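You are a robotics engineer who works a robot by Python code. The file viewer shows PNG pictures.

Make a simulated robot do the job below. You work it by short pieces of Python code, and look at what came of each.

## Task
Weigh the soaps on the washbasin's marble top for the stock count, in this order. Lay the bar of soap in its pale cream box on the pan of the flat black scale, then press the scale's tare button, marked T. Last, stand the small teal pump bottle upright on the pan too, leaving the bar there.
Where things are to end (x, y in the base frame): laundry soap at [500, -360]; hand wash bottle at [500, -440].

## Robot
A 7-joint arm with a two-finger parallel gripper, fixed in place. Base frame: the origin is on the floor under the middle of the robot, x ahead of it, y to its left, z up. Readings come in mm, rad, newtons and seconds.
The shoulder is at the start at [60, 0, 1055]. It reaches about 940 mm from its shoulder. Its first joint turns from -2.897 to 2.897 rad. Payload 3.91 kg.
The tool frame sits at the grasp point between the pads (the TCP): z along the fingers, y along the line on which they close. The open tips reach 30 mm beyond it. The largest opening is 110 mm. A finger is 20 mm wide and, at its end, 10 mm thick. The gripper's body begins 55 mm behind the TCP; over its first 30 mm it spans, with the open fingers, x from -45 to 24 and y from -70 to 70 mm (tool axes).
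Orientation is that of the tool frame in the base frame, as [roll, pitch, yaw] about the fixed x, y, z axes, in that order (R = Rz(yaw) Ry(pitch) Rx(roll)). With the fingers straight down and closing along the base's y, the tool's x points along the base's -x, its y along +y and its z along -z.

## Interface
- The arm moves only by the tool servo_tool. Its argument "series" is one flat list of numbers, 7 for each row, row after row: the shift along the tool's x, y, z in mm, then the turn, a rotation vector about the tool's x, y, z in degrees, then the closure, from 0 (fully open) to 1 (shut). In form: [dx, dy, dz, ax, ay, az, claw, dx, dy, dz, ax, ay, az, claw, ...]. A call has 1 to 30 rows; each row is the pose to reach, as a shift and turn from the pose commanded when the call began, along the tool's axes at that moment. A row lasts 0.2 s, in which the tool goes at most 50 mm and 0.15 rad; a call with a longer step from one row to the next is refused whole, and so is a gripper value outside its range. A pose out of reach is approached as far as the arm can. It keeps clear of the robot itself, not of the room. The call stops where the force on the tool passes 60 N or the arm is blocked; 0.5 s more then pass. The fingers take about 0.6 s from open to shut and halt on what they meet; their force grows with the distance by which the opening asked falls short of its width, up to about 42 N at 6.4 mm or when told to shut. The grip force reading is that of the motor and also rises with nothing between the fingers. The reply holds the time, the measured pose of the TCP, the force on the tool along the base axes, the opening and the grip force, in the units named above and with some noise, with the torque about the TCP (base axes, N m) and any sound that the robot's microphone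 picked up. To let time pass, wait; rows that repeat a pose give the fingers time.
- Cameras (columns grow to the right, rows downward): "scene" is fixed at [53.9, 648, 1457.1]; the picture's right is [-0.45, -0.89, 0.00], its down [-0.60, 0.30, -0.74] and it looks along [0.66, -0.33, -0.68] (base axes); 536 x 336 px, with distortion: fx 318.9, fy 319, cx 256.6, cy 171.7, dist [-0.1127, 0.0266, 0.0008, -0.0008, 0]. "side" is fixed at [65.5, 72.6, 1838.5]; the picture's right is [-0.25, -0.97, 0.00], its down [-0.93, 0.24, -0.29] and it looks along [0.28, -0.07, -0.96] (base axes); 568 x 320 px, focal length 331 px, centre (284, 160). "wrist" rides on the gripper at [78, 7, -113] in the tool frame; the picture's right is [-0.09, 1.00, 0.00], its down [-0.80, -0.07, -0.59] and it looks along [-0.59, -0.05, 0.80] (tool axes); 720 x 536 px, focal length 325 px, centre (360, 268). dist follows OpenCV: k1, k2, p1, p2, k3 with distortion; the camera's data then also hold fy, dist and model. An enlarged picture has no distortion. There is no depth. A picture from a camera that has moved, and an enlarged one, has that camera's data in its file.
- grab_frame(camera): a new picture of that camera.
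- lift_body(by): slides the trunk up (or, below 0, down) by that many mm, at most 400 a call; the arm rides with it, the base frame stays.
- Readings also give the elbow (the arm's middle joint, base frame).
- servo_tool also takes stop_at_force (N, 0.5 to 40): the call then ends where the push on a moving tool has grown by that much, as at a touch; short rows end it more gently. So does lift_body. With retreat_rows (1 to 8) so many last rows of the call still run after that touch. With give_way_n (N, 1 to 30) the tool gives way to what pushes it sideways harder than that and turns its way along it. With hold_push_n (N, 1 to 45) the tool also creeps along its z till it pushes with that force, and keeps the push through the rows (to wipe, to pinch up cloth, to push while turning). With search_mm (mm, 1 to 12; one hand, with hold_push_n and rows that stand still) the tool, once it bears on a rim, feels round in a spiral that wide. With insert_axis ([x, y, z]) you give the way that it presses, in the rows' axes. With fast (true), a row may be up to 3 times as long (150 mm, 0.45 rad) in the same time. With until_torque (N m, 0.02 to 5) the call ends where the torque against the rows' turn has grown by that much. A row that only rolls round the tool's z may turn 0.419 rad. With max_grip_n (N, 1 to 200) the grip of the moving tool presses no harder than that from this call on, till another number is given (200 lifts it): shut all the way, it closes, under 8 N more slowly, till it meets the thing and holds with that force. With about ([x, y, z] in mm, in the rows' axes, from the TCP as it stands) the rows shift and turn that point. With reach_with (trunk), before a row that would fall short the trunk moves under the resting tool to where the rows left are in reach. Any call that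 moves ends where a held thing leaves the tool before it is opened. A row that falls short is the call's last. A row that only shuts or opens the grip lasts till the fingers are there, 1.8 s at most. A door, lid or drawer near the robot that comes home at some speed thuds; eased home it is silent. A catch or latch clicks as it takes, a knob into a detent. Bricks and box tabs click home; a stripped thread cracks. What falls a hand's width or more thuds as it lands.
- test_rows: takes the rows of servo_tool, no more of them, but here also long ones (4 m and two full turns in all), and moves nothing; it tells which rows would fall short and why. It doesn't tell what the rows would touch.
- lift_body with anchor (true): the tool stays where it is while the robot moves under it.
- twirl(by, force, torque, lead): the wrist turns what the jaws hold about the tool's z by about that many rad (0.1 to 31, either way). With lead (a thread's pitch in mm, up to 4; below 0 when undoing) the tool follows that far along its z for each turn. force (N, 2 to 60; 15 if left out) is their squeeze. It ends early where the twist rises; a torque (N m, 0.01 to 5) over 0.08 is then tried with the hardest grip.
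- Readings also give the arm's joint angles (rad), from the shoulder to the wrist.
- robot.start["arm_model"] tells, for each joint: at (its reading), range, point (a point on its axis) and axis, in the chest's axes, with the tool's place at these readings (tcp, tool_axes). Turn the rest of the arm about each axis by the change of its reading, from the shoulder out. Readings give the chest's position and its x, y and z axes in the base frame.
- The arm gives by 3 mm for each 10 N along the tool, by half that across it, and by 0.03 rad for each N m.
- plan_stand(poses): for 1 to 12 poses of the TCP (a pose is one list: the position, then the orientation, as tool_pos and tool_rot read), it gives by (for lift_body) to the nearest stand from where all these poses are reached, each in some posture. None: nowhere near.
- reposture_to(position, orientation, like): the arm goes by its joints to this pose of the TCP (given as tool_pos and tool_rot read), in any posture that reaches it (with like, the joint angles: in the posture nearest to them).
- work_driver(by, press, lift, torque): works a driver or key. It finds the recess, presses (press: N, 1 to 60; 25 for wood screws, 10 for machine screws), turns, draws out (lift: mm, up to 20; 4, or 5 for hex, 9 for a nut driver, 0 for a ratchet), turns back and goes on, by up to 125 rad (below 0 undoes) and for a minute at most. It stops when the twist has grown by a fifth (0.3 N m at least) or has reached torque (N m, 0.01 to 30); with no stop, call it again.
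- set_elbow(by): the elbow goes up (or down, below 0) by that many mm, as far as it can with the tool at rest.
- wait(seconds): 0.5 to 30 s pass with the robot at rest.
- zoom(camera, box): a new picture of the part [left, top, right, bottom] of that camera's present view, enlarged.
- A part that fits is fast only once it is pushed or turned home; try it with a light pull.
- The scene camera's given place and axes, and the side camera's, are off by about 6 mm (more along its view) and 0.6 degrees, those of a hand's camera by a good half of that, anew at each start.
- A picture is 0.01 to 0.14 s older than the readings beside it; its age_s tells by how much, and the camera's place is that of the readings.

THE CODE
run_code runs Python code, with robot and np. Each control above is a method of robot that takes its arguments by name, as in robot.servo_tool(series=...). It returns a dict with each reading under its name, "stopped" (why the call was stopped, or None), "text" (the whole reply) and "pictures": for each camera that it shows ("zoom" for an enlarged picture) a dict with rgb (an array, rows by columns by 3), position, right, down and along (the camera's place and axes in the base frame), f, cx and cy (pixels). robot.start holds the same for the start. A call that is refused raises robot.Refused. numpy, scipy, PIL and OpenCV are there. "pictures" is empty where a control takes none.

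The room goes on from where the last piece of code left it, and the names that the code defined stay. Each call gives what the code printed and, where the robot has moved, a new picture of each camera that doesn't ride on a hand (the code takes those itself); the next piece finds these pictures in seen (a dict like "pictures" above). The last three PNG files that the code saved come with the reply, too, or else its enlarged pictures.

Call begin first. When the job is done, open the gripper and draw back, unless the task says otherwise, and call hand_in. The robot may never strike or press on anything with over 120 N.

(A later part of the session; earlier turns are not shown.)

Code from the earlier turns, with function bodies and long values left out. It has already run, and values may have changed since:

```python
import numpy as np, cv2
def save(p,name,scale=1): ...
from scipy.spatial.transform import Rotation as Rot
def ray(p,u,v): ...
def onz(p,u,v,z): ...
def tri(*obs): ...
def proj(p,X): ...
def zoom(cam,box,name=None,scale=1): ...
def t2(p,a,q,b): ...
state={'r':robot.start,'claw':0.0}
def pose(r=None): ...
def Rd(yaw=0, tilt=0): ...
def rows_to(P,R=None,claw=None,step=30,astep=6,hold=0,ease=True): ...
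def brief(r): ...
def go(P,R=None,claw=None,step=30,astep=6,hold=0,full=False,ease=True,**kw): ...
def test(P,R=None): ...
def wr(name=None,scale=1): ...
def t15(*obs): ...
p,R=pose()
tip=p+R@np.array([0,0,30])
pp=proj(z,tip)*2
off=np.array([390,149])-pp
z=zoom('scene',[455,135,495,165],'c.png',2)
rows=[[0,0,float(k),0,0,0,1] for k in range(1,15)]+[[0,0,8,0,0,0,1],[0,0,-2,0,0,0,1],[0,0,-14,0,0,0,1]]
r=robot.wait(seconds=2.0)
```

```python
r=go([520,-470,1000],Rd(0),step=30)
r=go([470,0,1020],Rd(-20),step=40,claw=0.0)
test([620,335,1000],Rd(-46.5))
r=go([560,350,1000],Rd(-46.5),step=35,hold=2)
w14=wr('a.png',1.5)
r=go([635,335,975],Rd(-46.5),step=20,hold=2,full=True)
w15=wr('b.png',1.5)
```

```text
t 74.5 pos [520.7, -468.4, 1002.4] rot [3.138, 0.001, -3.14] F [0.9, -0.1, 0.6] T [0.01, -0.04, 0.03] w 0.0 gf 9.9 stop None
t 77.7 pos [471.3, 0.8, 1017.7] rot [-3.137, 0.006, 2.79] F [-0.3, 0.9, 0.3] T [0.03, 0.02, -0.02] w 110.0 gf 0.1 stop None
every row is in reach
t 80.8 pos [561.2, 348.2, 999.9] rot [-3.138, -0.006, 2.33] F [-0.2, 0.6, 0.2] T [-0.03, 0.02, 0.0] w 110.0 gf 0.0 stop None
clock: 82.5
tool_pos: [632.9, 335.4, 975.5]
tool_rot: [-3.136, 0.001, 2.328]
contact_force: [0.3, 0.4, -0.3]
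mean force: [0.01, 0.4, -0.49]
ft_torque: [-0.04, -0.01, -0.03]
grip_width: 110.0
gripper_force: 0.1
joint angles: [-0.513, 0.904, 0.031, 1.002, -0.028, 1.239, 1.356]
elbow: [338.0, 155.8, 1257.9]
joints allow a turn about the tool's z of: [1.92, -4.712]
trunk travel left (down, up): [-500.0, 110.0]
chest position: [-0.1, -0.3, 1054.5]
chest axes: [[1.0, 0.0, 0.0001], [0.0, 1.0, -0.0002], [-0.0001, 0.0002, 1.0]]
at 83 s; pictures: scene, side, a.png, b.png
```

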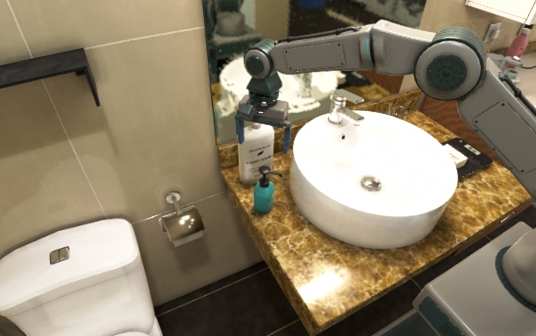

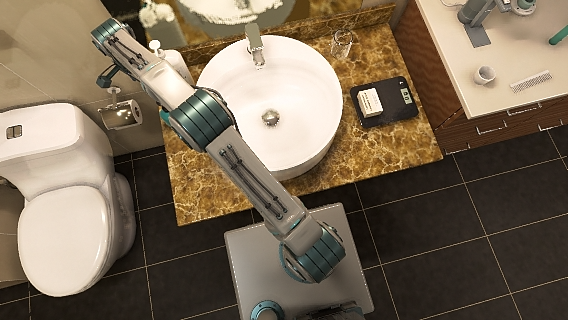

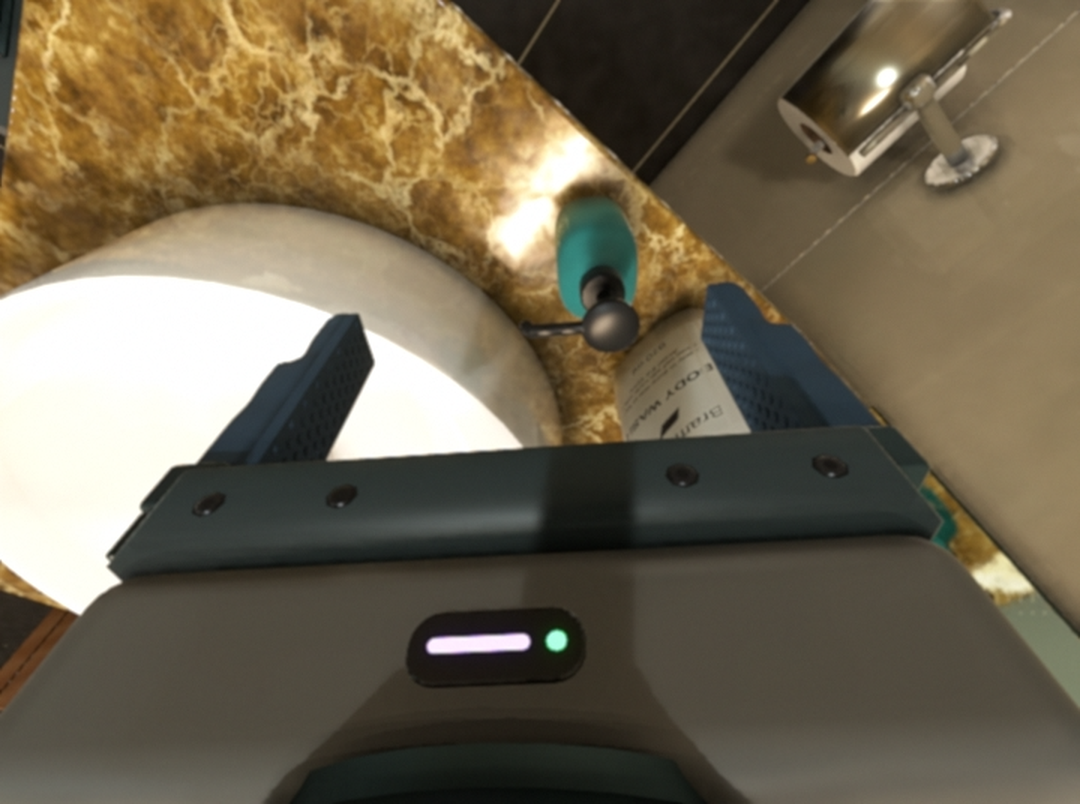

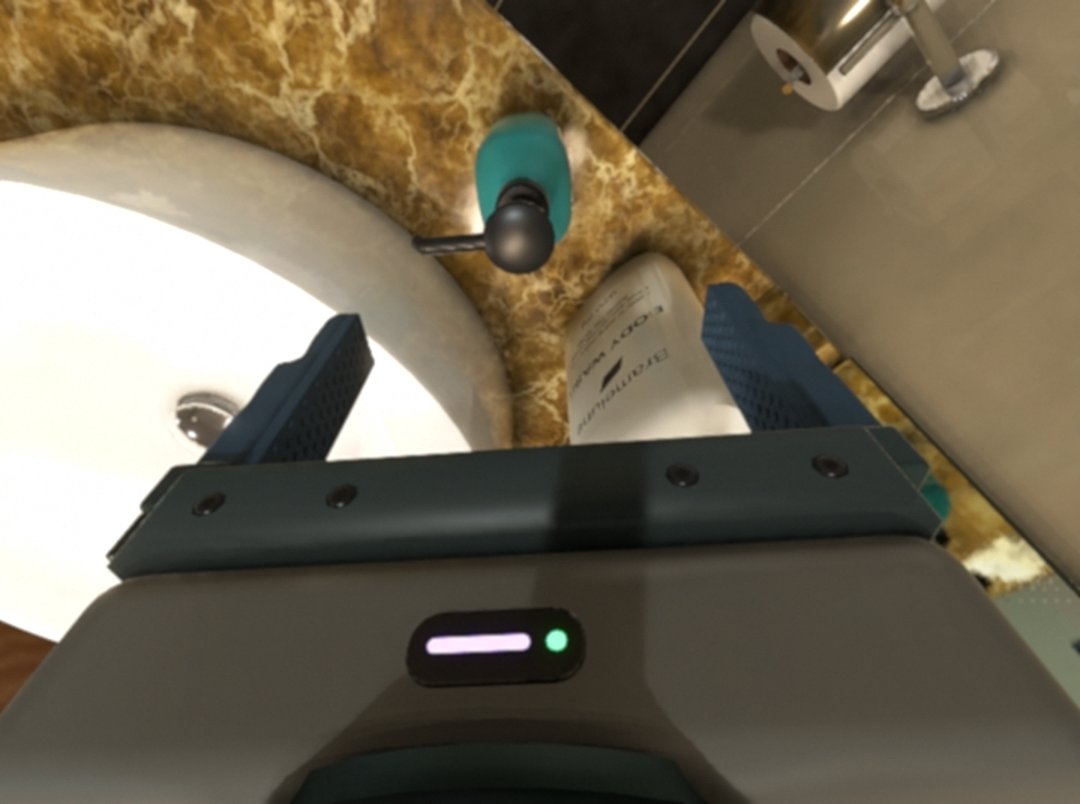

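```python
a=t15((w14,611,325),(w15,519,238));b=t15((w14,524,330),(w15,415,243));print(a,b,np.degrees(np.arctan2(*(b[0]-a[0])[[1,0]])))
print('base near',onz(w15,520/1.5,113/1.5,720),onz(w14,590/1.5,197/1.5,720))
print('sides',onz(w15,476/1.5,175/1.5,775),onz(w15,571/1.5,185/1.5,775))
print('basin',[onz(w15,u/1.5,v/1.5,715).round() for u,v in [(300,160),(420,250),(490,340),(513,430)]],[onz(w15,u/1.5,v/1.5,860).round() for u,v in [(100,197),(250,257),(380,337),(470,450)]])
print('big',[onz(w15,u/1.5,v/1.5,715).round() for u,v in [(650,252),(600,285),(570,330)]])
print('paper',t15((w14,812,137),(w15,789,65)),t15((w14,962,162),(w15,957,82)))
YAW=-46.5
fw=np.array([np.cos(np.radians(YAW)),np.sin(np.radians(YAW)),0])
Bc=np.array([633,333,0.])
Rg=Rd(YAW,60);print(Rg[:,2])
def lst(P,R): return [float(x) for x in P]+[float(x) for x in Rot.from_matrix(R).as_euler('xyz')]
print(robot.plan_stand(poses=[lst(Bc+[0,0,760],Rg),lst(Bc-100*fw+[0,0,800],Rg),lst([500,-440,780],Rd(0,60)),lst([450,0,1020],Rd(-20,60))])['text'])
test(Bc-120*fw+[0,0,930],Rg)
```

```text
(array([620.8, 334.8, 872.3]), [0.4, 0.4]) (array([585.9, 302.5, 870. ]), [0.3, 0.3]) -137.2156958365892
base near [597.47419537 356.66601926 720.        ] [600.71833756 358.21982071 720.        ]
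sides [594.32954961 320.69356085 775.        ] [642.27155612 351.67648161 775.        ]
basin [array([494., 238., 715.]), array([592., 234., 715.]), array([680., 203., 715.]), array([757., 133., 715.])] [array([465., 229., 860.]), array([527., 243., 860.]), array([596., 243., 860.]), array([679., 205., 860.])]
big [array([733., 344., 715.]), array([721., 300., 715.]), array([729., 254., 715.])]
paper (array([758.1, 511.9, 590.2]), [0.6, 0.6]) (array([832.1, 561.4, 672.3]), [0.6, 0.6])
[ 0.59613255 -0.62819263 -0.5       ]
by: -100.0
every row is in reach
at 83 s; pictures: scene, side
```

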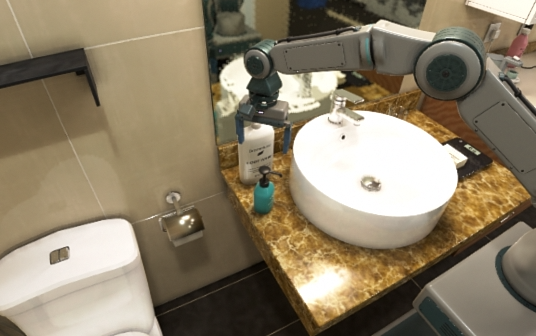

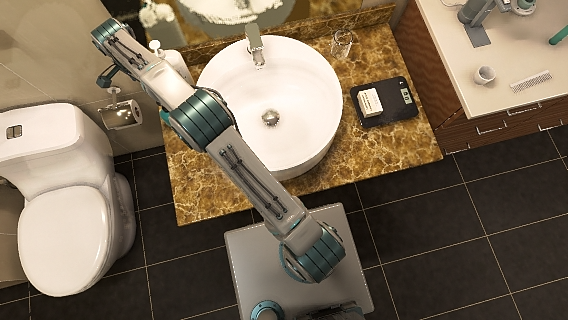

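```python
Bc=np.array([628,333,0.])
cands={'grasp':(Bc+[0,0,760],Rg),'pre':(Bc-100*fw+[0,0,800],Rg),'lift':(Bc+[0,0,960],Rg),'place':([500,-440,780],Rd(0,60)),'place-15':([500,-440,780],Rd(-15,60)),'above':([500,-440,960],Rd(0,60)),'mid450':([450,0,1020],Rd(-20,60)),'mid560':([560,0,980],Rd(-20,60)),'mid560b':([560,0,980],Rd(-45,60))}
for k,(P,R) in cands.items(): print(k,robot.plan_stand(poses=[lst(P,R)])['text'])
am=robot.start['arm_model']
at=np.array(am['at']);pts=np.array(am['point']);axs=np.array(am['axis']);rng=np.array(am['range'])
def fk(q,chest=(0,0,1054.6)):
    R=np.eye(3);t=np.zeros(3);J=[]
    for i in range(7):
        J.append(R@pts[i]+t+chest)
        Ri=Rot.from_rotvec(axs[i]/np.linalg.norm(axs[i])*(q[i]-at[i])).as_matrix()
        t=t+R@(pts[i]-Ri@pts[i]);R=R@Ri
    return R@np.array(am['tcp'])+t+chest, R@np.array(am['tool_axes']).T, np.array(J)
from scipy.optimize import least_squares
def ik(P,R,q0,chest=(0,0,1054.6)):
    def f(q):
        p,Rq,_=fk(q,chest);return np.r_[p-P,300*Rot.from_matrix(Rq@R.T).as_rotvec(),1.0*(q-q0)]
    s=least_squares(f,np.clip(q0,rng[:,0]+1e-3,rng[:,1]-1e-3),bounds=(rng[:,0],rng[:,1]));return s.x,np.linalg.norm(s.fun[:6])
q=np.array(state['r']['joint angles']);print(fk(q)[0])
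for k in ['pre','grasp','lift','mid560','mid450','above','place']:
    q,e=ik(np.array(cands[k][0],float),cands[k][1],q);J=fk(q)[2];print(k,q.round(2),round(e,1),'elbow',J[3].round(),'wrist',J[5].round())
```

```text
grasp by: -200.0
pre by: -100.0
lift by: 0.0
place by: 0.0
place-15 by: 0.0
above by: 0.0
mid450 by: -100.0
mid560 by: 0.0
mid560b by: 0.0
[634.22664795 333.92129465 975.77426161]
pre [-1.2   1.36 -0.5   1.04 -0.56  1.15  2.15] 0.0 elbow [ 216.  345. 1101.] wrist [437. 534. 902.]
grasp [-1.06  1.43 -0.54  1.05 -0.6   0.99  2.14] 0.0 elbow [ 262.  323. 1075.] wrist [506. 462. 862.]
lift [-1.11  1.05 -0.58  1.22 -0.63  1.08  1.94] 0.0 elbow [ 232.  301. 1215.] wrist [ 506.  462. 1062.]
mid560 [-0.4   0.39 -0.24  2.39 -2.49  0.68  2.97] 0.0 elbow [ 227.   60. 1393.] wrist [ 393.   61. 1083.]
mid450 [-0.74  0.1  -0.48  2.57 -2.15  0.63  2.66] 34.6 elbow [ 123.   34. 1430.] wrist [ 318.   74. 1139.]
above [ 1.76  1.04  1.07  1.8  -2.6  -0.2   1.39] 0.0 elbow [  30. -338. 1230.] wrist [ 322. -440. 1063.]
place [ 1.74  1.49  1.03  1.69 -2.78 -0.07  1.18] 0.0 elbow [  27. -380. 1064.] wrist [ 322. -440.  882.]
at 83 s; pictures: scene, side
```

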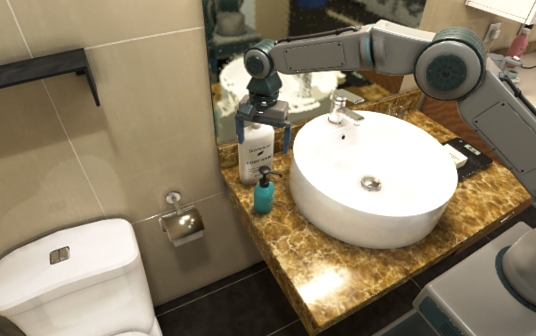

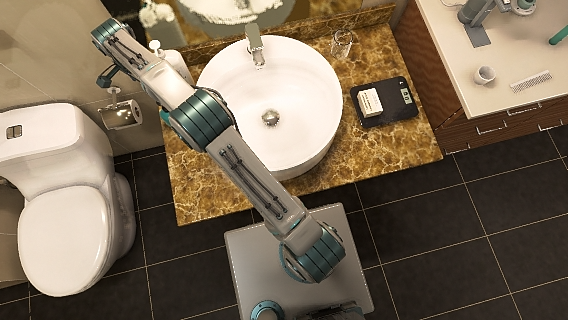

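```python
def path_rows(wps,step=60,astep=12):
    p0,Rc=pose();rows=[];pp,Rp=p0,Rc
    for P,R in wps:
        P=np.array(P,float);rv=Rot.from_matrix(Rp.T@R).as_rotvec(degrees=True)
        n=max(1,int(np.ceil(max(np.linalg.norm(P-pp)/step,np.linalg.norm(rv)/astep))))
        for s in np.arange(1,n+1)/n:
            Pi=pp+(P-pp)*s;Ri=Rp@Rot.from_rotvec(rv*s,degrees=True).as_matrix()
            rows.append(list(Rc.T@(Pi-p0))+list(Rot.from_matrix(Rc.T@Ri).as_rotvec(degrees=True))+[state['claw']])
        pp,Rp=P,R
    return rows
def testp(wps,**k):
    rows=path_rows(wps,**k);print(len(rows),robot.test_rows(series=[float(x) for q in rows for x in q])['text'])
testp([(Bc-120*fw+[0,0,960],Rg),(Bc-100*fw+[0,0,790],Rg),(Bc+[0,0,760],Rg)])
def sim(wps,q,cz,p=None,R=None):
    ch=(0,0,cz)
    if p is None: p,R=pose()
    q,_=ik(p,R,q,ch)
    for P,R2 in wps:
        P=np.array(P,float);rv=Rot.from_matrix(R.T@R2).as_rotvec();em=0;m6=9
        for s in np.linspace(0.1,1,10):
            q,e=ik(p+(P-p)*s,R@Rot.from_rotvec(rv*s).as_matrix(),q,ch);em=max(em,e);m6=min(m6,q[5])
        p,R=P,R2;J=fk(q,ch)[2];print(P.round(),q.round(2),'err',round(em,1),'min j6',round(m6,2),'elbow',J[3].round())
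W=[(Bc-120*fw+[0,0,960],Rg),(Bc-100*fw+[0,0,790],Rg),(Bc+[0,0,760],Rg),(Bc+[0,0,900],Rg),([540,300,1060],Rg),([560,0,1100],Rd(-25,60)),([540,-300,1080],Rd(-15,60)),([500,-440,1000],Rd(-10,60)),([500,-440,780],Rd(-10,60))]
for cz in (855,):
    print(cz);sim(W,np.array(state['r']['joint angles']),cz)
```

```text
10 every row is in reach
855
[545. 420. 960.] [-1.14  0.85 -0.35  0.9  -0.78  1.59  1.75] err 0.0 min j6 1.56 elbow [ 202.  275. 1078.]
[559. 406. 790.] [-1.13  0.99 -0.34  1.14 -0.77  1.34  2.03] err 0.0 min j6 1.34 elbow [ 215.  300. 1033.]
[628. 333. 760.] [-1.01  1.01 -0.37  1.22 -0.82  1.15  2.03] err 0.0 min j6 1.15 elbow [ 254.  280. 1028.]
[628. 333. 900.] [-1.    0.84 -0.37  1.12 -0.81  1.3   1.81] err 0.0 min j6 1.16 elbow [ 238.  249. 1084.]
[ 540.  300. 1060.] [-1.13  0.5  -0.4   1.24 -0.86  1.49  1.68] err 0.0 min j6 1.32 elbow [ 164.  185. 1173.]
[ 560.    0. 1100.] [-0.93 -0.14 -0.63  1.88 -1.1   0.77  1.3 ] err 0.0 min j6 0.77 elbow [  65.  -31. 1236.]
[ 540. -300. 1080.] [-1.22 -0.64 -1.34  1.79 -1.01  0.53  0.45] err 0.0 min j6 0.46 elbow [  19. -218. 1166.]
[ 500. -440. 1000.] [-1.24 -1.04 -1.41  1.67 -1.03  0.61  0.01] err 0.0 min j6 0.53 elbow [ -11. -319. 1053.]
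[ 500. -440.  780.] [-1.29 -1.17 -1.84  1.89 -1.75  0.18  0.55] err 0.0 min j6 0.04 elbow [  -3. -350.  996.]
at 83 s; pictures: scene, side
```

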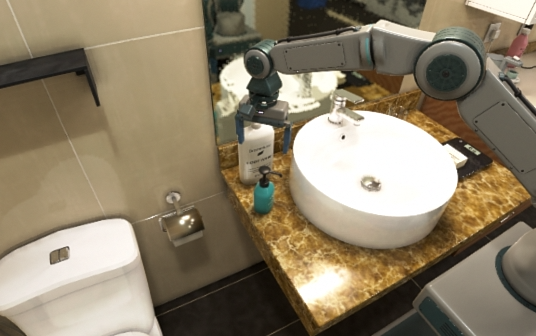

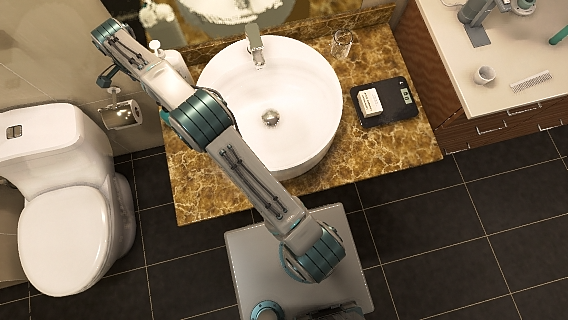

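```python
r=go(Bc-120*fw+[0,0,1000],Rd(YAW,20),step=25,astep=5)
r=go(Bc-130*fw+[0,0,980],Rg,step=25,astep=5,full=True)
r=robot.lift_body(by=-180,anchor=True);state['r']=r;print(r['text'])
W=[(Bc-100*fw+[0,0,790],Rg),(Bc+[0,0,760],Rg),(Bc+[0,0,900],Rg),([540,300,1060],Rg),([560,0,1100],Rd(-25,60)),([540,-300,1080],Rd(-5,60)),([500,-440,1000],Rd(0,60)),([500,-440,780],Rd(0,60))]
testp(W,step=80)
```

```text
t 84.4 pos [546.7, 419.3, 999.5] rot [3.131, 0.343, 2.324] F [0.3, -0.2, 0.8] T [0.01, 0.02, 0.01] w 110.0 gf 0.2 stop None
clock: 86.9
tool_pos: [539.5, 426.6, 980.0]
tool_rot: [-3.14, 1.052, 2.338]
contact_force: [0.1, 0.7, 0.3]
ft_torque: [0.03, -0.01, -0.02]
grip_width: 110.0
gripper_force: 0.0
joint angles: [-1.201, 1.031, -0.4, 1.114, -0.707, 1.349, 2.026]
elbow: [197.7, 315.2, 1220.7]
joints allow a turn about the tool's z of: [1.745, -5.236]
trunk travel left (down, up): [-500.0, 110.0]
chest position: [-0.1, -0.0, 1054.1]
chest axes: [[1.0, 0.0, 0.0], [0.0, 1.0, -0.0005], [0.0, 0.0005, 1.0]]
clock: 90.1
tool_pos: [539.5, 426.3, 980.0]
tool_rot: [3.139, 1.052, 2.335]
contact_force: [0.7, 0.4, -1.7]
ft_torque: [0.01, -0.02, -0.02]
grip_width: 110.0
gripper_force: 0.0
joint angles: [-1.18, 0.867, -0.422, 0.894, -0.724, 1.578, 1.735]
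elbow: [193.9, 282.6, 1095.3]
trunk travel left (down, up): [-320.0, 290.0]
chest position: [0.5, 0.2, 874.6]
chest axes: [[1.0, 0.0, 0.0], [0.0, 1.0, -0.0002], [0.0, 0.0002, 1.0]]
24 every row is in reach
at 90 s; pictures: scene, side
```

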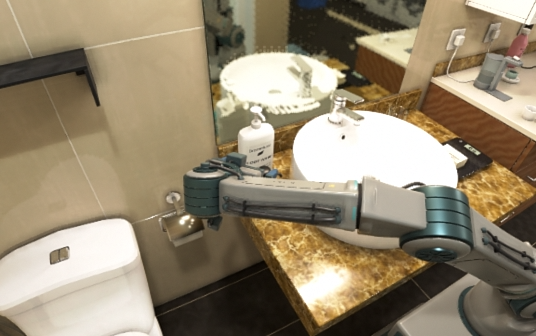

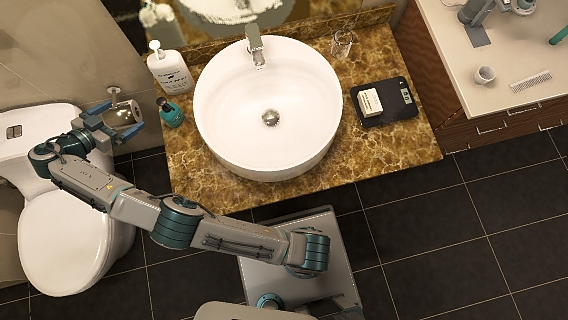

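```python
r=go(Bc-115*fw+[0,0,860],Rg,step=20,hold=2)
w16=wr('a.png',1.5)
r=go(Bc-110*fw+[0,0,790],Rg,step=15,hold=2,full=True)
w17=wr('b.png',1.5)
z=zoom('side',[70,70,210,170],'c.png',2)
```

```text
t 92.3 pos [547.9, 417.2, 860.8] rot [-3.135, 1.045, 2.332] F [0.4, 0.3, 0.0] T [0.0, 0.01, -0.02] w 110.0 gf 0.1 stop None
clock: 94.2
tool_pos: [554.5, 413.4, 789.4]
tool_rot: [-3.135, 1.045, 2.332]
contact_force: [-0.9, -0.7, -1.0]
mean force: [-0.46, 0.5, 0.37]
ft_torque: [-0.01, 0.0, 0.0]
grip_width: 110.0
gripper_force: 0.1
joint angles: [-1.178, 1.044, -0.415, 1.127, -0.695, 1.311, 2.026]
elbow: [207.3, 312.8, 1039.4]
joints allow a turn about the tool's z of: [1.745, -5.236]
trunk travel left (down, up): [-320.0, 290.0]
chest position: [0.6, 0.3, 874.6]
chest axes: [[1.0, 0.0, -0.0001], [0.0, 1.0, -0.0003], [0.0001, 0.0003, 1.0]]
at 94 s; pictures: scene, side, a.png, b.png, c.png
```

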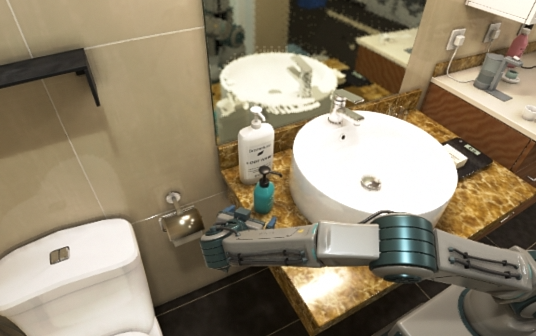

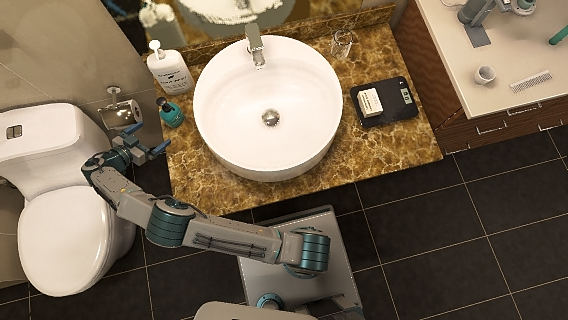

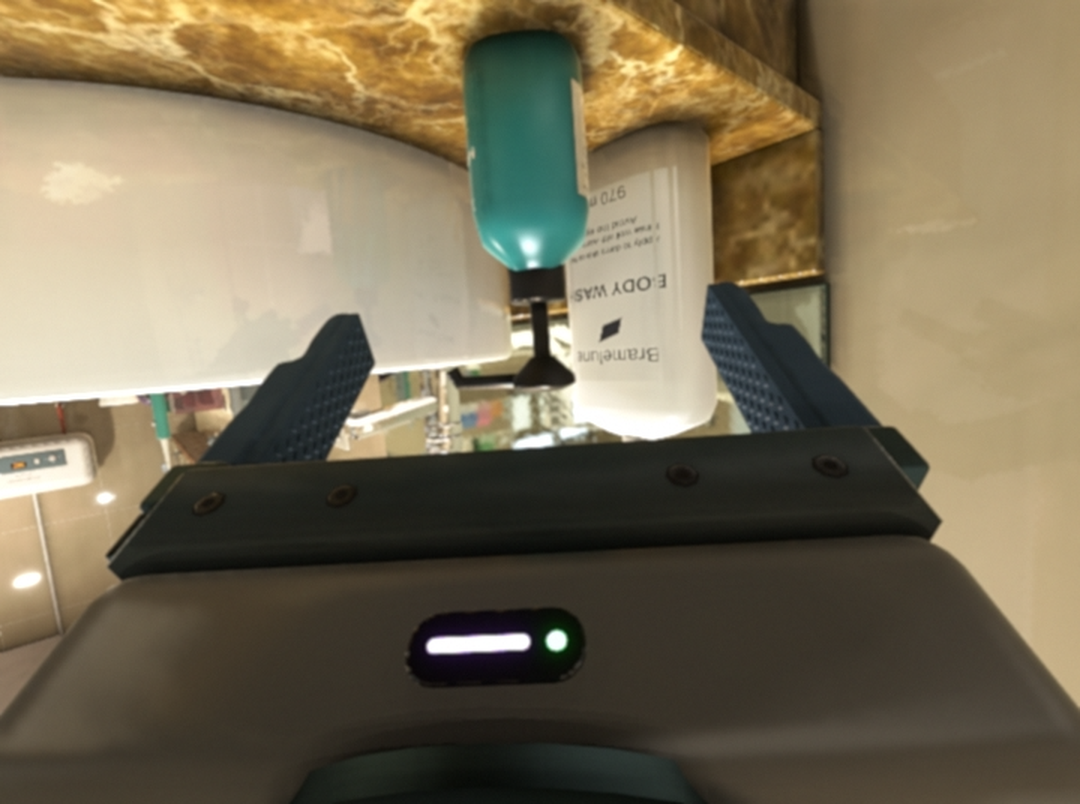

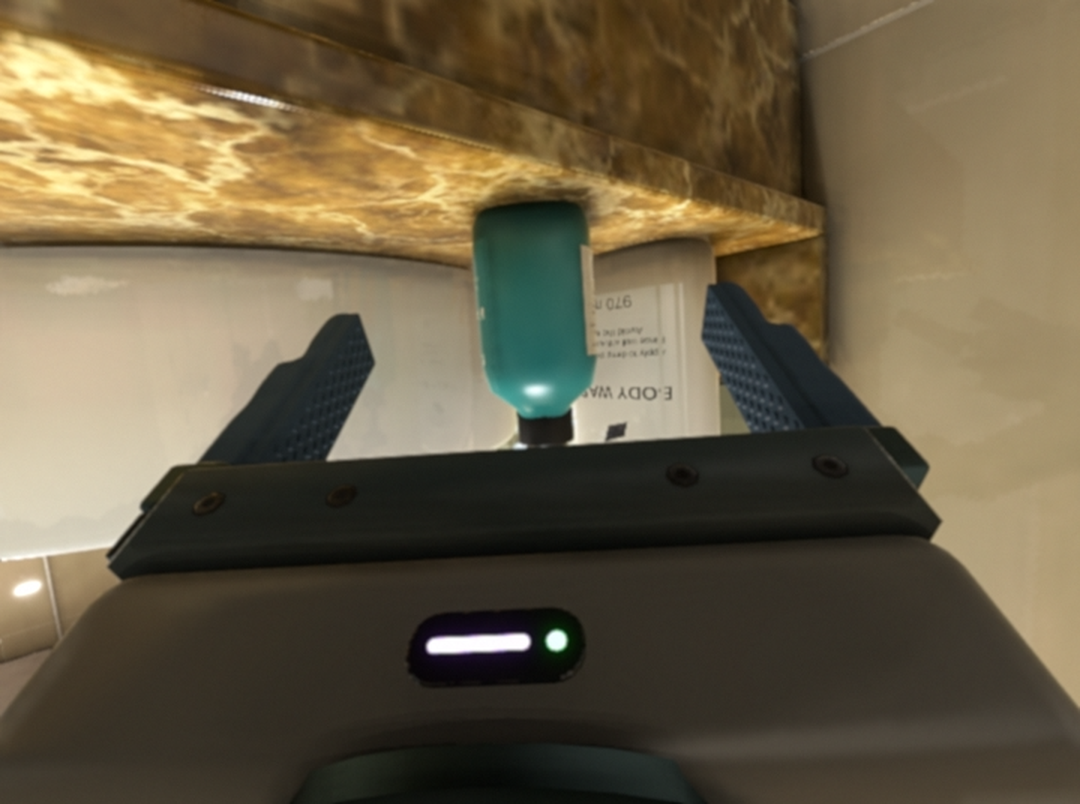

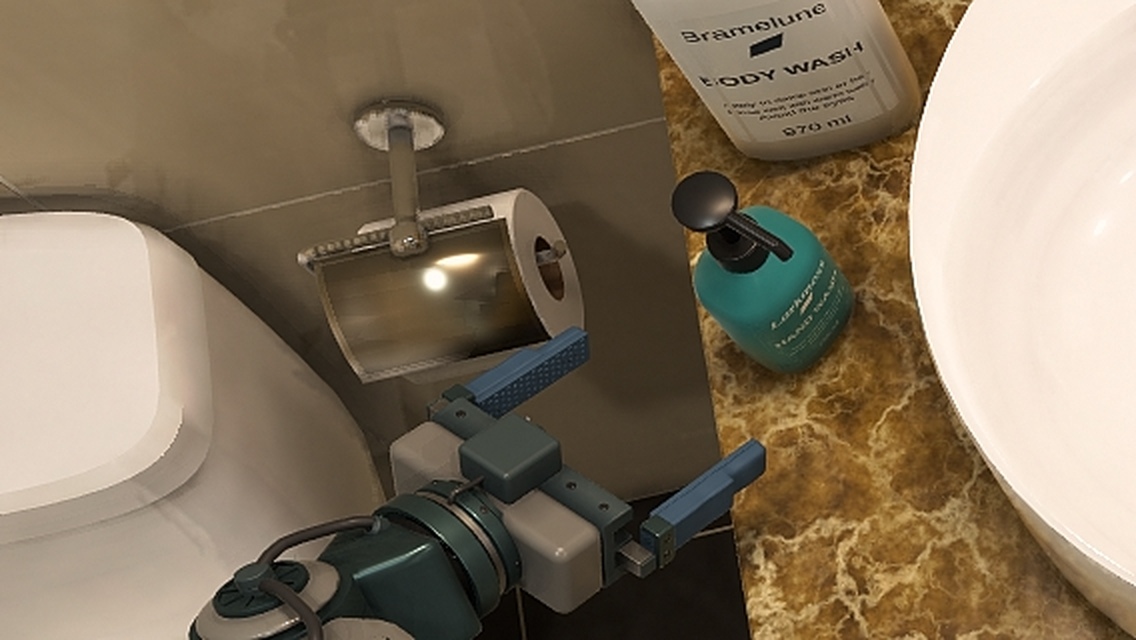

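```python
lf=np.array([-fw[1],fw[0],0])
def onplane(p,u,v,off=0):
    o,d=ray(p,u/1.5,v/1.5);s=((Bc+off*fw-o)@fw)/(d@fw);X=o+s*d;return np.array([(X-Bc)@lf,X[2]]).round(1)
for nm,uv in dict(l_low=(474,235),r_low=(588,228),l_sh=(486,370),r_sh=(597,360),collarL=(519,418),collarR=(572,413),collartop=(547,443)).items(): print(nm,onplane(w17,*uv))
print('base',onplane(w17,530,202,-30))
for nm,uv in dict(l_low=(465,80),r_low=(581,70),l_sh=(475,215),r_sh=(588,210),collarL=(510,272),collarR=(565,268),collartop=(538,298),headL=(514,381),headR=(575,378),top=(545,391)).items(): print(nm,onplane(w16,*uv))
X,e=t15((w15,519,238),(w14,611,325),(w16,545,381));print(X,e,(X-Bc)@fw,(X-Bc)@lf)
X,e=t15((w15,415,243),(w14,524,330),(w16,452,374));print(X,e,(X-Bc)@fw,(X-Bc)@lf)
p,R=pose();print('tcp',(p-Bc)@fw,(p-Bc)@lf)
# side camera: tip vs pump
for X in ([-10,55,30],[-10,-55,30]): print(proj(z,p+R@np.array(X))*2)
print(proj(z,Bc+[0,0,866])*2)
```

```text
l_low [-31.8 719.5]
r_low [ 24.5 720.9]
l_sh [-31.5 786.4]
r_sh [ 25.  785.4]
collarL [-16.6 812.2]
collarR [ 10.7 811.4]
collartop [ -3.2 826.1]
base [ -1.5 714.9]
l_low [-31.9 716.9]
r_low [ 24.8 718. ]
l_sh [-32.6 780.9]
r_sh [ 24.1 783.3]
collarL [-17.2 810.3]
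collarR [ 10.8 810.5]
collartop [ -3.9 824.3]
headL [-19.5 865.8]
headR [ 12.3 866.4]
top [ -3.7 872.1]
[622.6 333.4 866.8] [1.0, 0.6, 0.5] -4.007264457151154 -3.6416797731888506
[587.9 298.7 860.3] [2.0, 1.1, 1.6] -2.722677559598079 -52.698074223888526
tcp -108.91416074287883 2.0286916163746724
[592.35093138 345.6902986 ]
[754.4330501  448.24502088]
[711.33527386 215.74237788]
at 94 s; pictures: none, as the robot has not moved
```

```python
r=go(Bc-60*fw+[0,0,774],Rg,step=12,claw=0.12,hold=2)
r=go(Bc-7*fw+[0,0,772],Rg,step=6,hold=2,stop_at_force=3)
p,R=pose();print('tcp',(p-Bc)@fw,(p-Bc)@lf)
w18=wr('a.png',1.5)
z=zoom('side',[110,75,210,145],'b.png',2)
z2=zoom('scene',[200,140,330,240],'c.png',2)
```

```text
t 96.2 pos [584.5, 374.8, 773.3] rot [3.138, 1.051, 2.33] F [0.7, -0.4, -0.1] T [-0.04, 0.0, 0.0] w 96.5 gf 0.0 stop None
t 99.2 pos [623.5, 337.2, 772.9] rot [3.138, 1.053, 2.33] F [-0.9, -0.2, -1.2] T [-0.02, -0.01, 0.0] w 96.5 gf 0.1 stop None
tcp -6.144167948873493 -0.37309545164153546
at 99 s; pictures: scene, side, a.png, b.png, c.png
```

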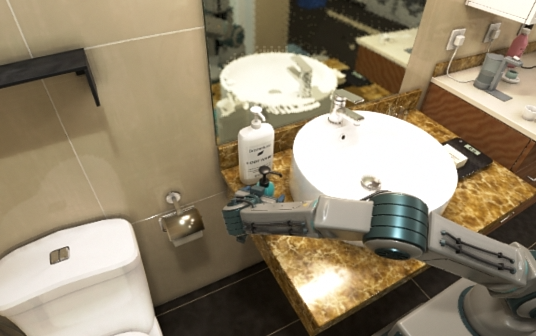

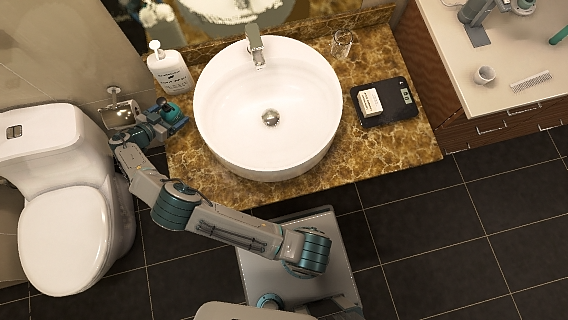

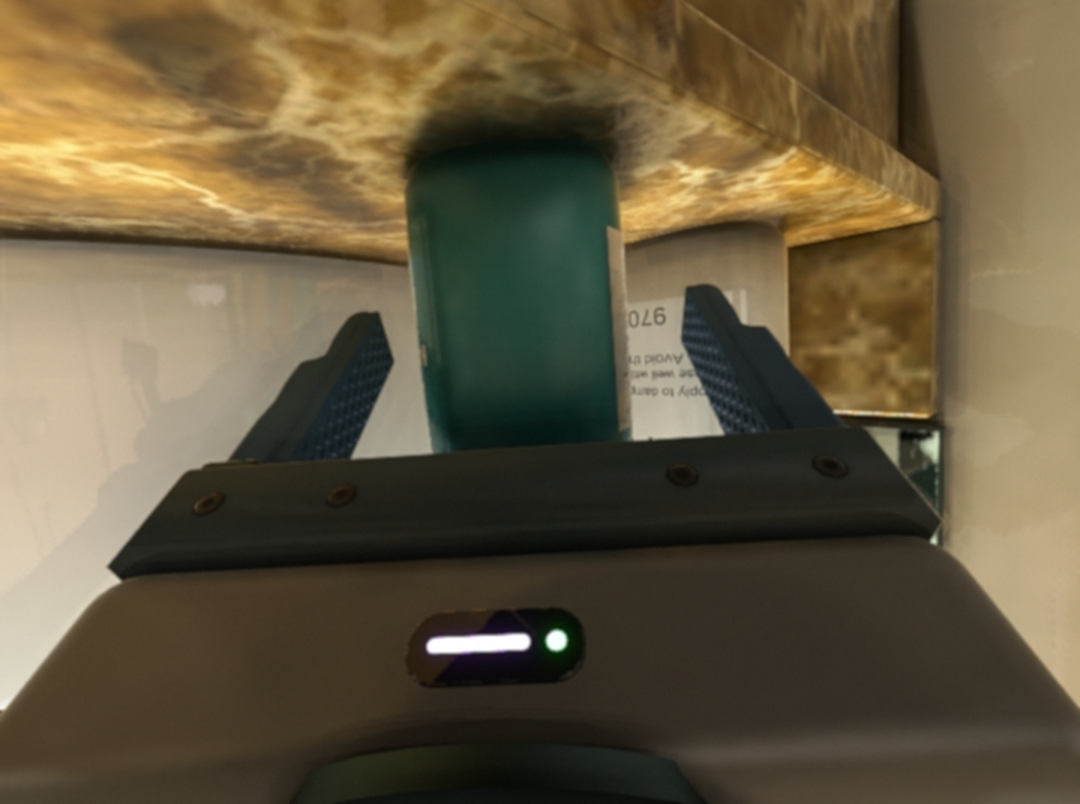

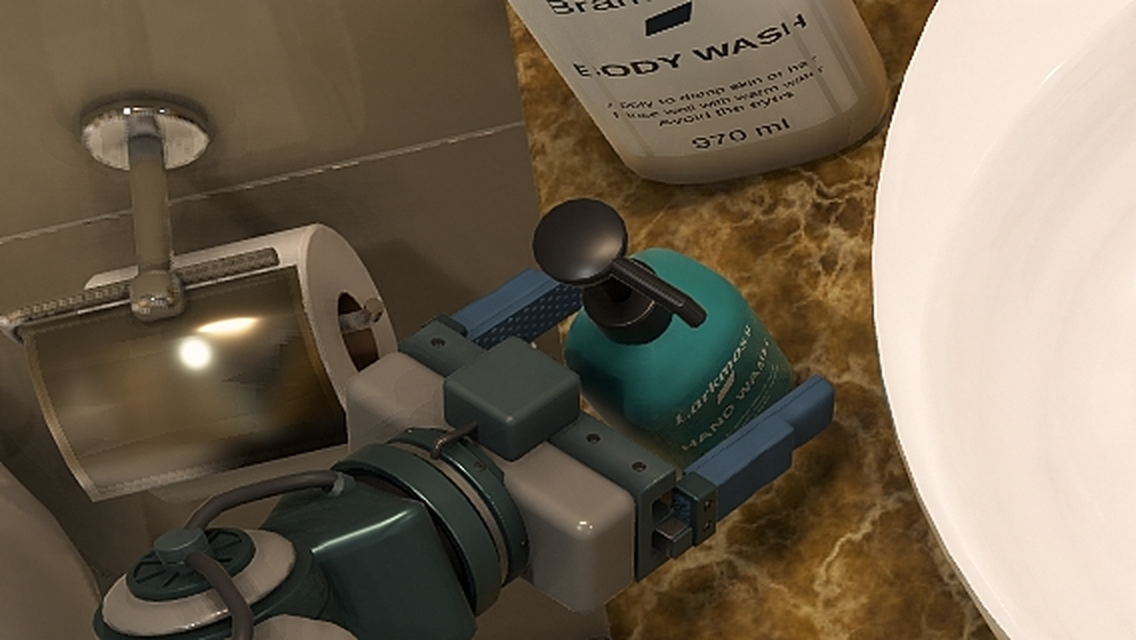

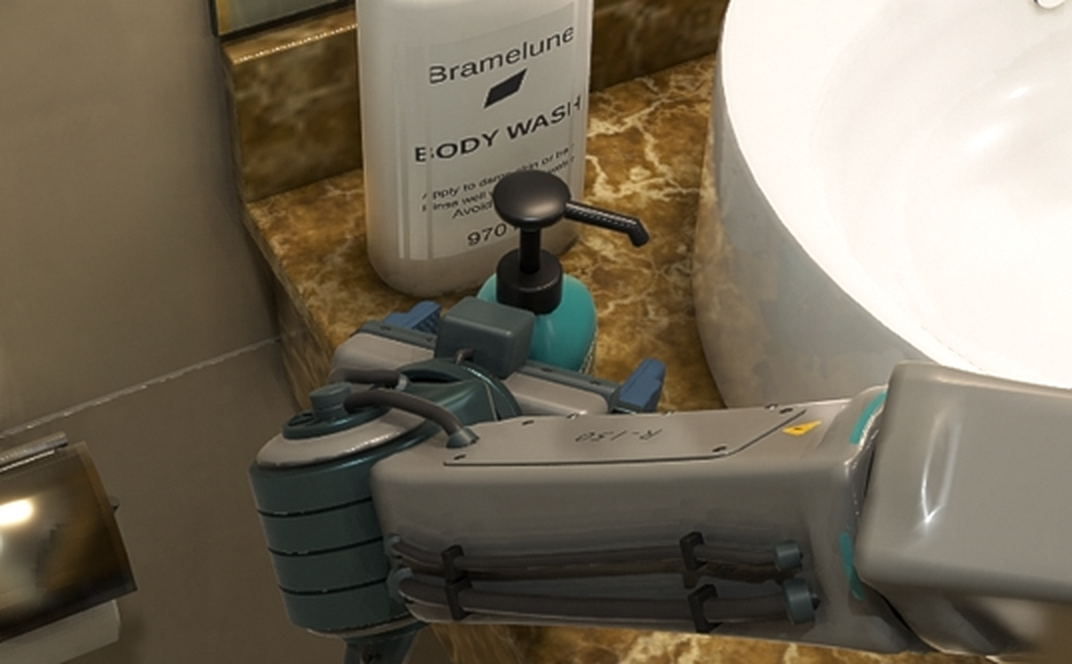

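```python
r=go(Bc-3*fw-2.2*lf+[0,0,772],Rg,step=2,hold=2,stop_at_force=3)
p,R=pose();print('tcp',(p-Bc)@fw,(p-Bc)@lf)
r=robot.servo_tool(series=[0,0,0,0,0,0,0.3]*2+[0,0,0,0,0,0,0.4]*2+[0,0,0,0,0,0,1]*3,max_grip_n=22);state['r']=r;state['claw']=1.0;print(r['text'])
pg,Rgm=pose()
w19=wr('a.png',1.5)
z=zoom('side',[110,75,210,145],'b.png',2)
```

```text
t 100.2 pos [624.1, 334.7, 772.1] rot [-3.14, 1.043, 2.326] F [0.4, -0.6, 0.6] T [0.03, -0.02, 0.0] w 96.5 gf 0.1 stop None
tcp -3.9177192759265056 -1.6587572682685314
clock: 104.1
tool_pos: [623.6, 335.2, 772.5]
tool_rot: [-3.136, 1.044, 2.328]
contact_force: [-0.5, 0.3, 0.0]
mean force: [-0.07, 0.0, 0.01]
ft_torque: [0.01, 0.01, 0.0]
grip_width: 53.6
gripper_force: 20.0
joint angles: [-1.058, 1.031, -0.461, 1.229, -0.738, 1.121, 2.011]
elbow: [245.4, 291.0, 1041.5]
joints allow a turn about the tool's z of: [1.92, -5.236]
trunk travel left (down, up): [-320.0, 290.0]
chest position: [0.6, 0.3, 874.6]
chest axes: [[1.0, 0.0, -0.0001], [0.0, 1.0, -0.0003], [0.0001, 0.0003, 1.0]]
at 104 s; pictures: scene, side, a.png, b.png
```

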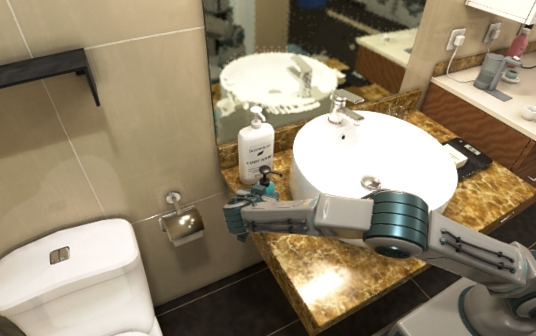

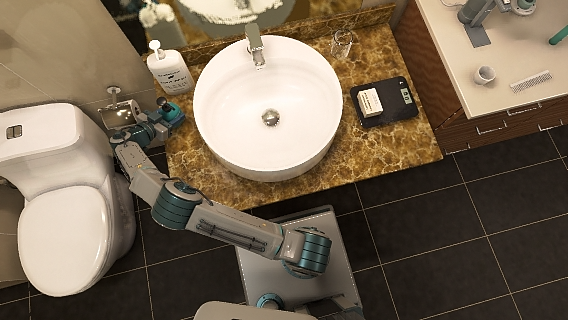

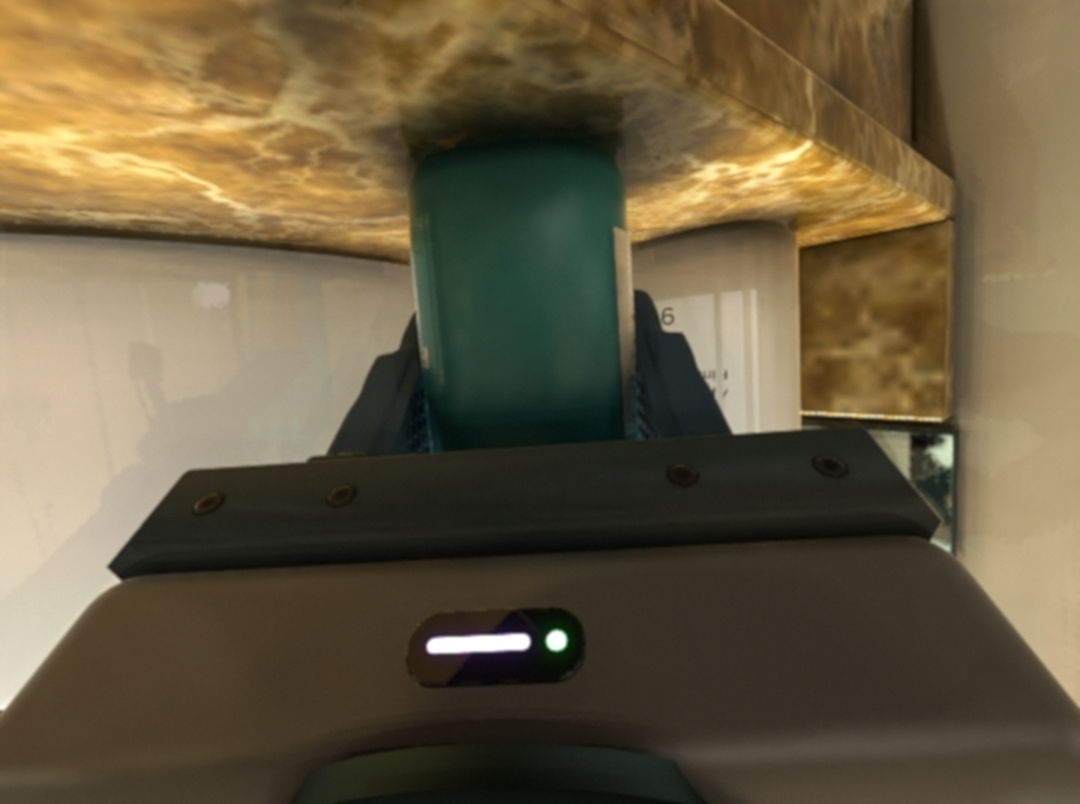

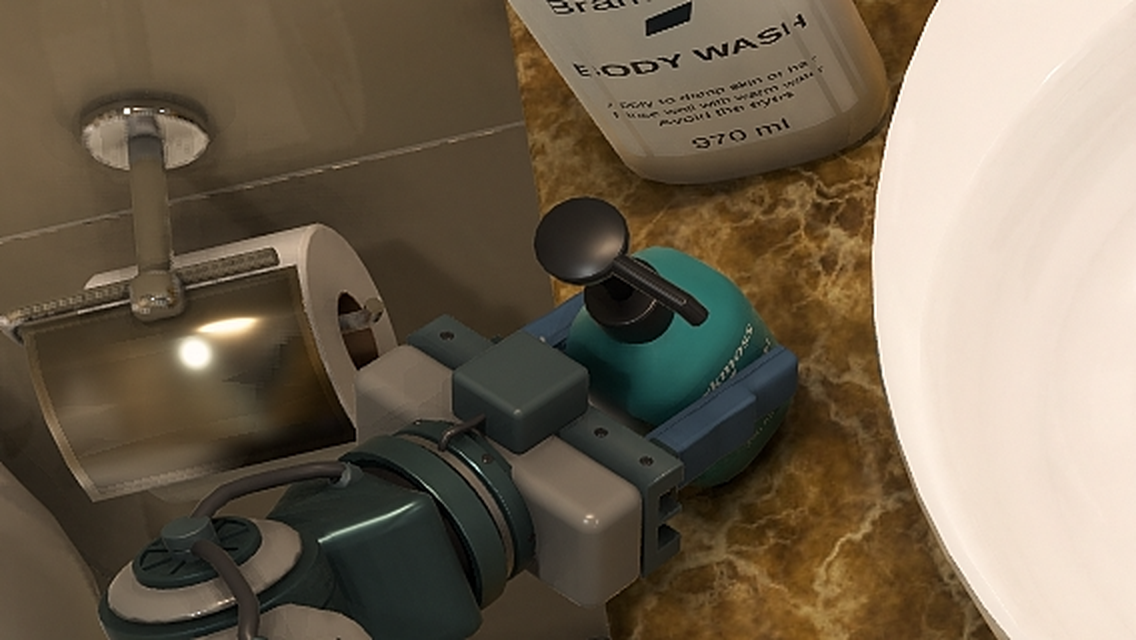

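```python
r=go(pg+[0,0,30],Rg,step=8)
r=robot.wait(seconds=1.5);state['r']=r;print(r['text'])
w20=wr('a.png',1.5)
r=go([600,345,930],Rg,step=20)
z=zoom('side',[90,50,210,145],'b.png',2)
testp([([540,300,1060],Rg),([560,0,1100],Rd(-25,60)),([540,-300,1080],Rd(-5,60)),([500,-440,1000],Rd(0,60)),([500,-440,780],Rd(0,60))],step=60)
```

```text
t 106.3 pos [624.8, 333.6, 802.1] rot [-3.131, 1.044, 2.341] F [-0.9, 0.2, -3.6] T [0.02, -0.02, -0.01] w 53.6 gf 20.7 stop None
clock: 107.8
tool_pos: [624.8, 333.6, 802.2]
tool_rot: [-3.133, 1.044, 2.341]
contact_force: [0.3, 0.1, -2.9]
mean force: [0.09, 0.05, -2.91]
ft_torque: [0.0, 0.05, -0.01]
grip_width: 53.6
gripper_force: 20.4
joint angles: [-1.058, 0.986, -0.464, 1.227, -0.742, 1.138, 1.965]
elbow: [240.4, 284.7, 1056.0]
trunk travel left (down, up): [-320.0, 290.0]
chest position: [0.7, 0.3, 874.6]
chest axes: [[1.0, 0.0, -0.0003], [0.0, 1.0, -0.0004], [0.0003, 0.0004, 1.0]]
t 110.2 pos [598.3, 346.1, 929.3] rot [3.128, 1.047, 2.316] F [0.2, 0.1, -3.8] T [0.0, 0.01, 0.02] w 53.6 gf 20.4 stop None
22 every row is in reach
at 110 s; pictures: scene, side, a.png, b.png
```

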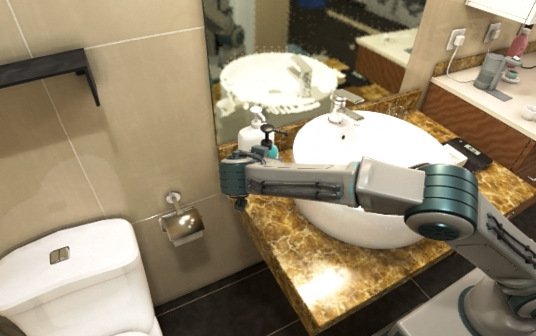

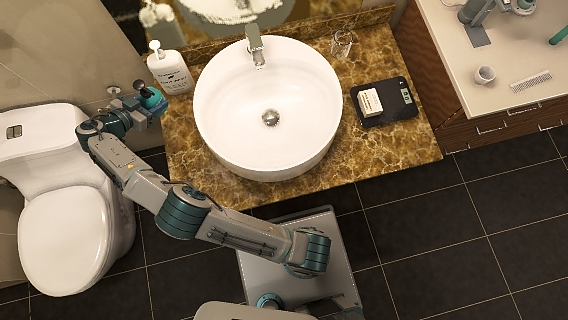

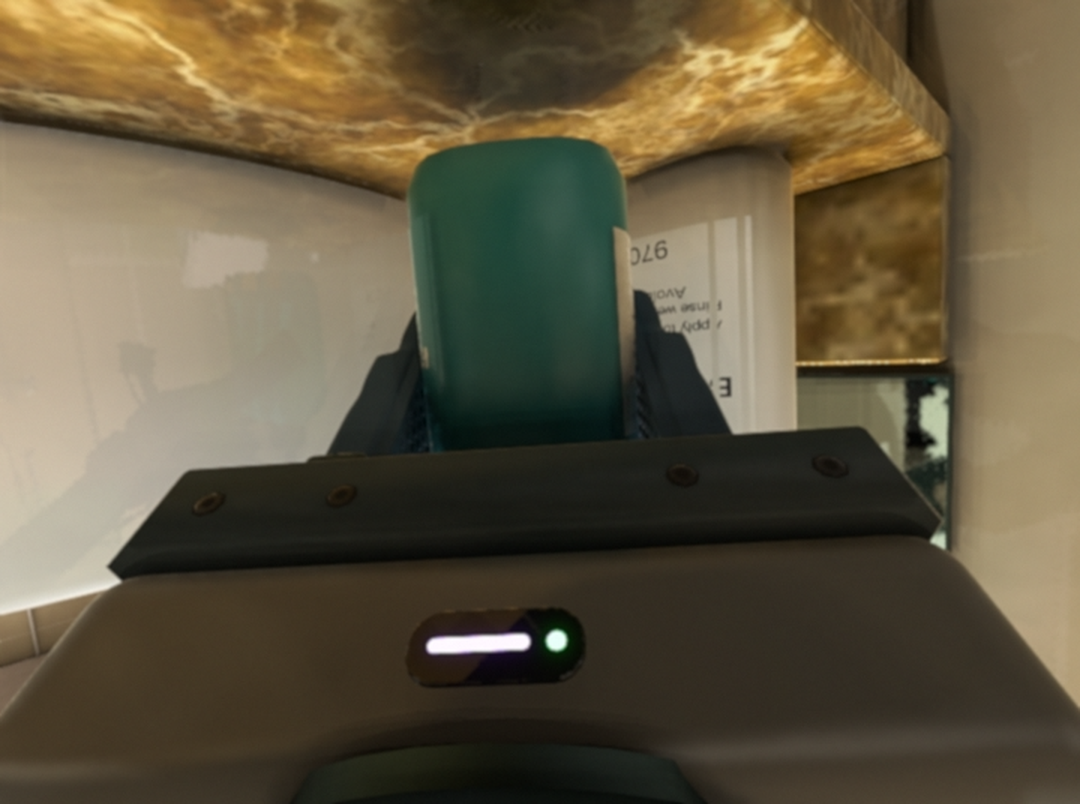

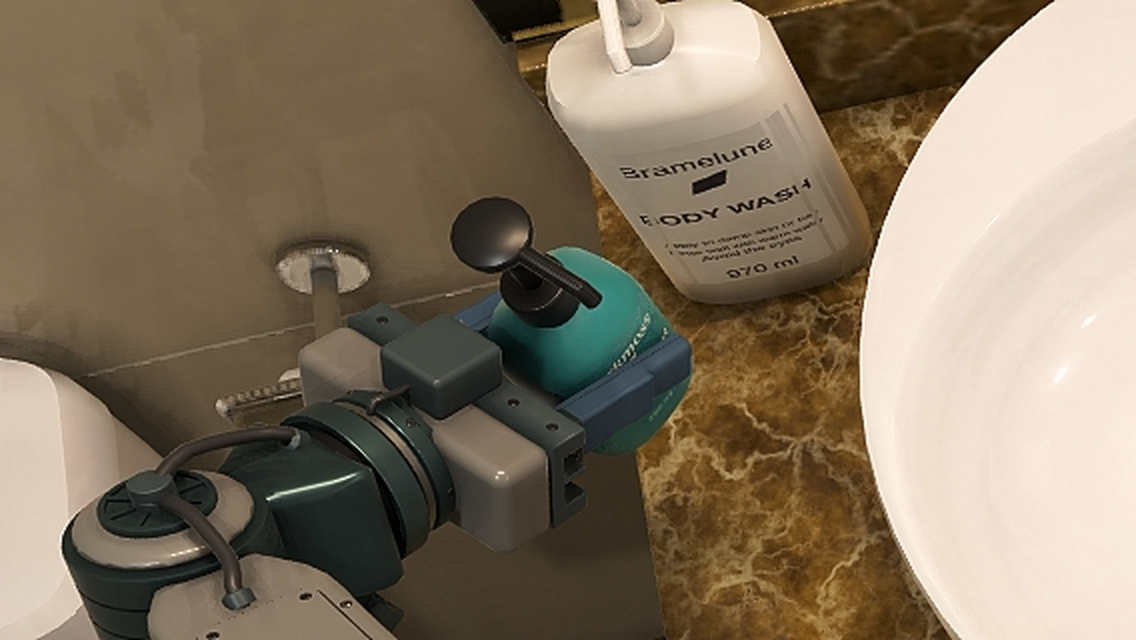

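```python
def jj(): print('   q',state['r']['joint angles'],'elbow',state['r']['elbow'],'chest',state['r']['chest position'])
r=go([540,300,1060],Rg,step=25);jj()
r=go([560,0,1100],Rd(-25,60),step=22);jj()
testp([([540,-300,1080],Rd(-5,60)),([500,-440,1000],Rd(0,60)),([500,-440,780],Rd(0,60))],step=30)
```

```text
t 112.5 pos [541.9, 301.7, 1059.2] rot [-3.134, 1.049, 2.334] F [-0.4, 0.9, -3.6] T [0.0, -0.04, 0.03] w 53.6 gf 20.2 stop None
   q [-1.206, 0.525, -0.525, 1.29, -0.805, 1.429, 1.693] elbow [159.7, 199.1, 1186.9] chest [0.8, 0.3, 874.6]
t 116.2 pos [559.8, -1.5, 1100.7] rot [3.129, 1.046, 2.701] F [0.0, -0.2, -3.6] T [-0.01, 0.03, 0.0] w 53.6 gf 20.3 stop None
   q [-0.995, -0.141, -0.703, 1.936, -1.162, 0.738, 1.375] elbow [67.8, -34.0, 1254.4] chest [0.7, 0.2, 874.6]
24 every row is in reach
at 116 s; pictures: scene, side
```

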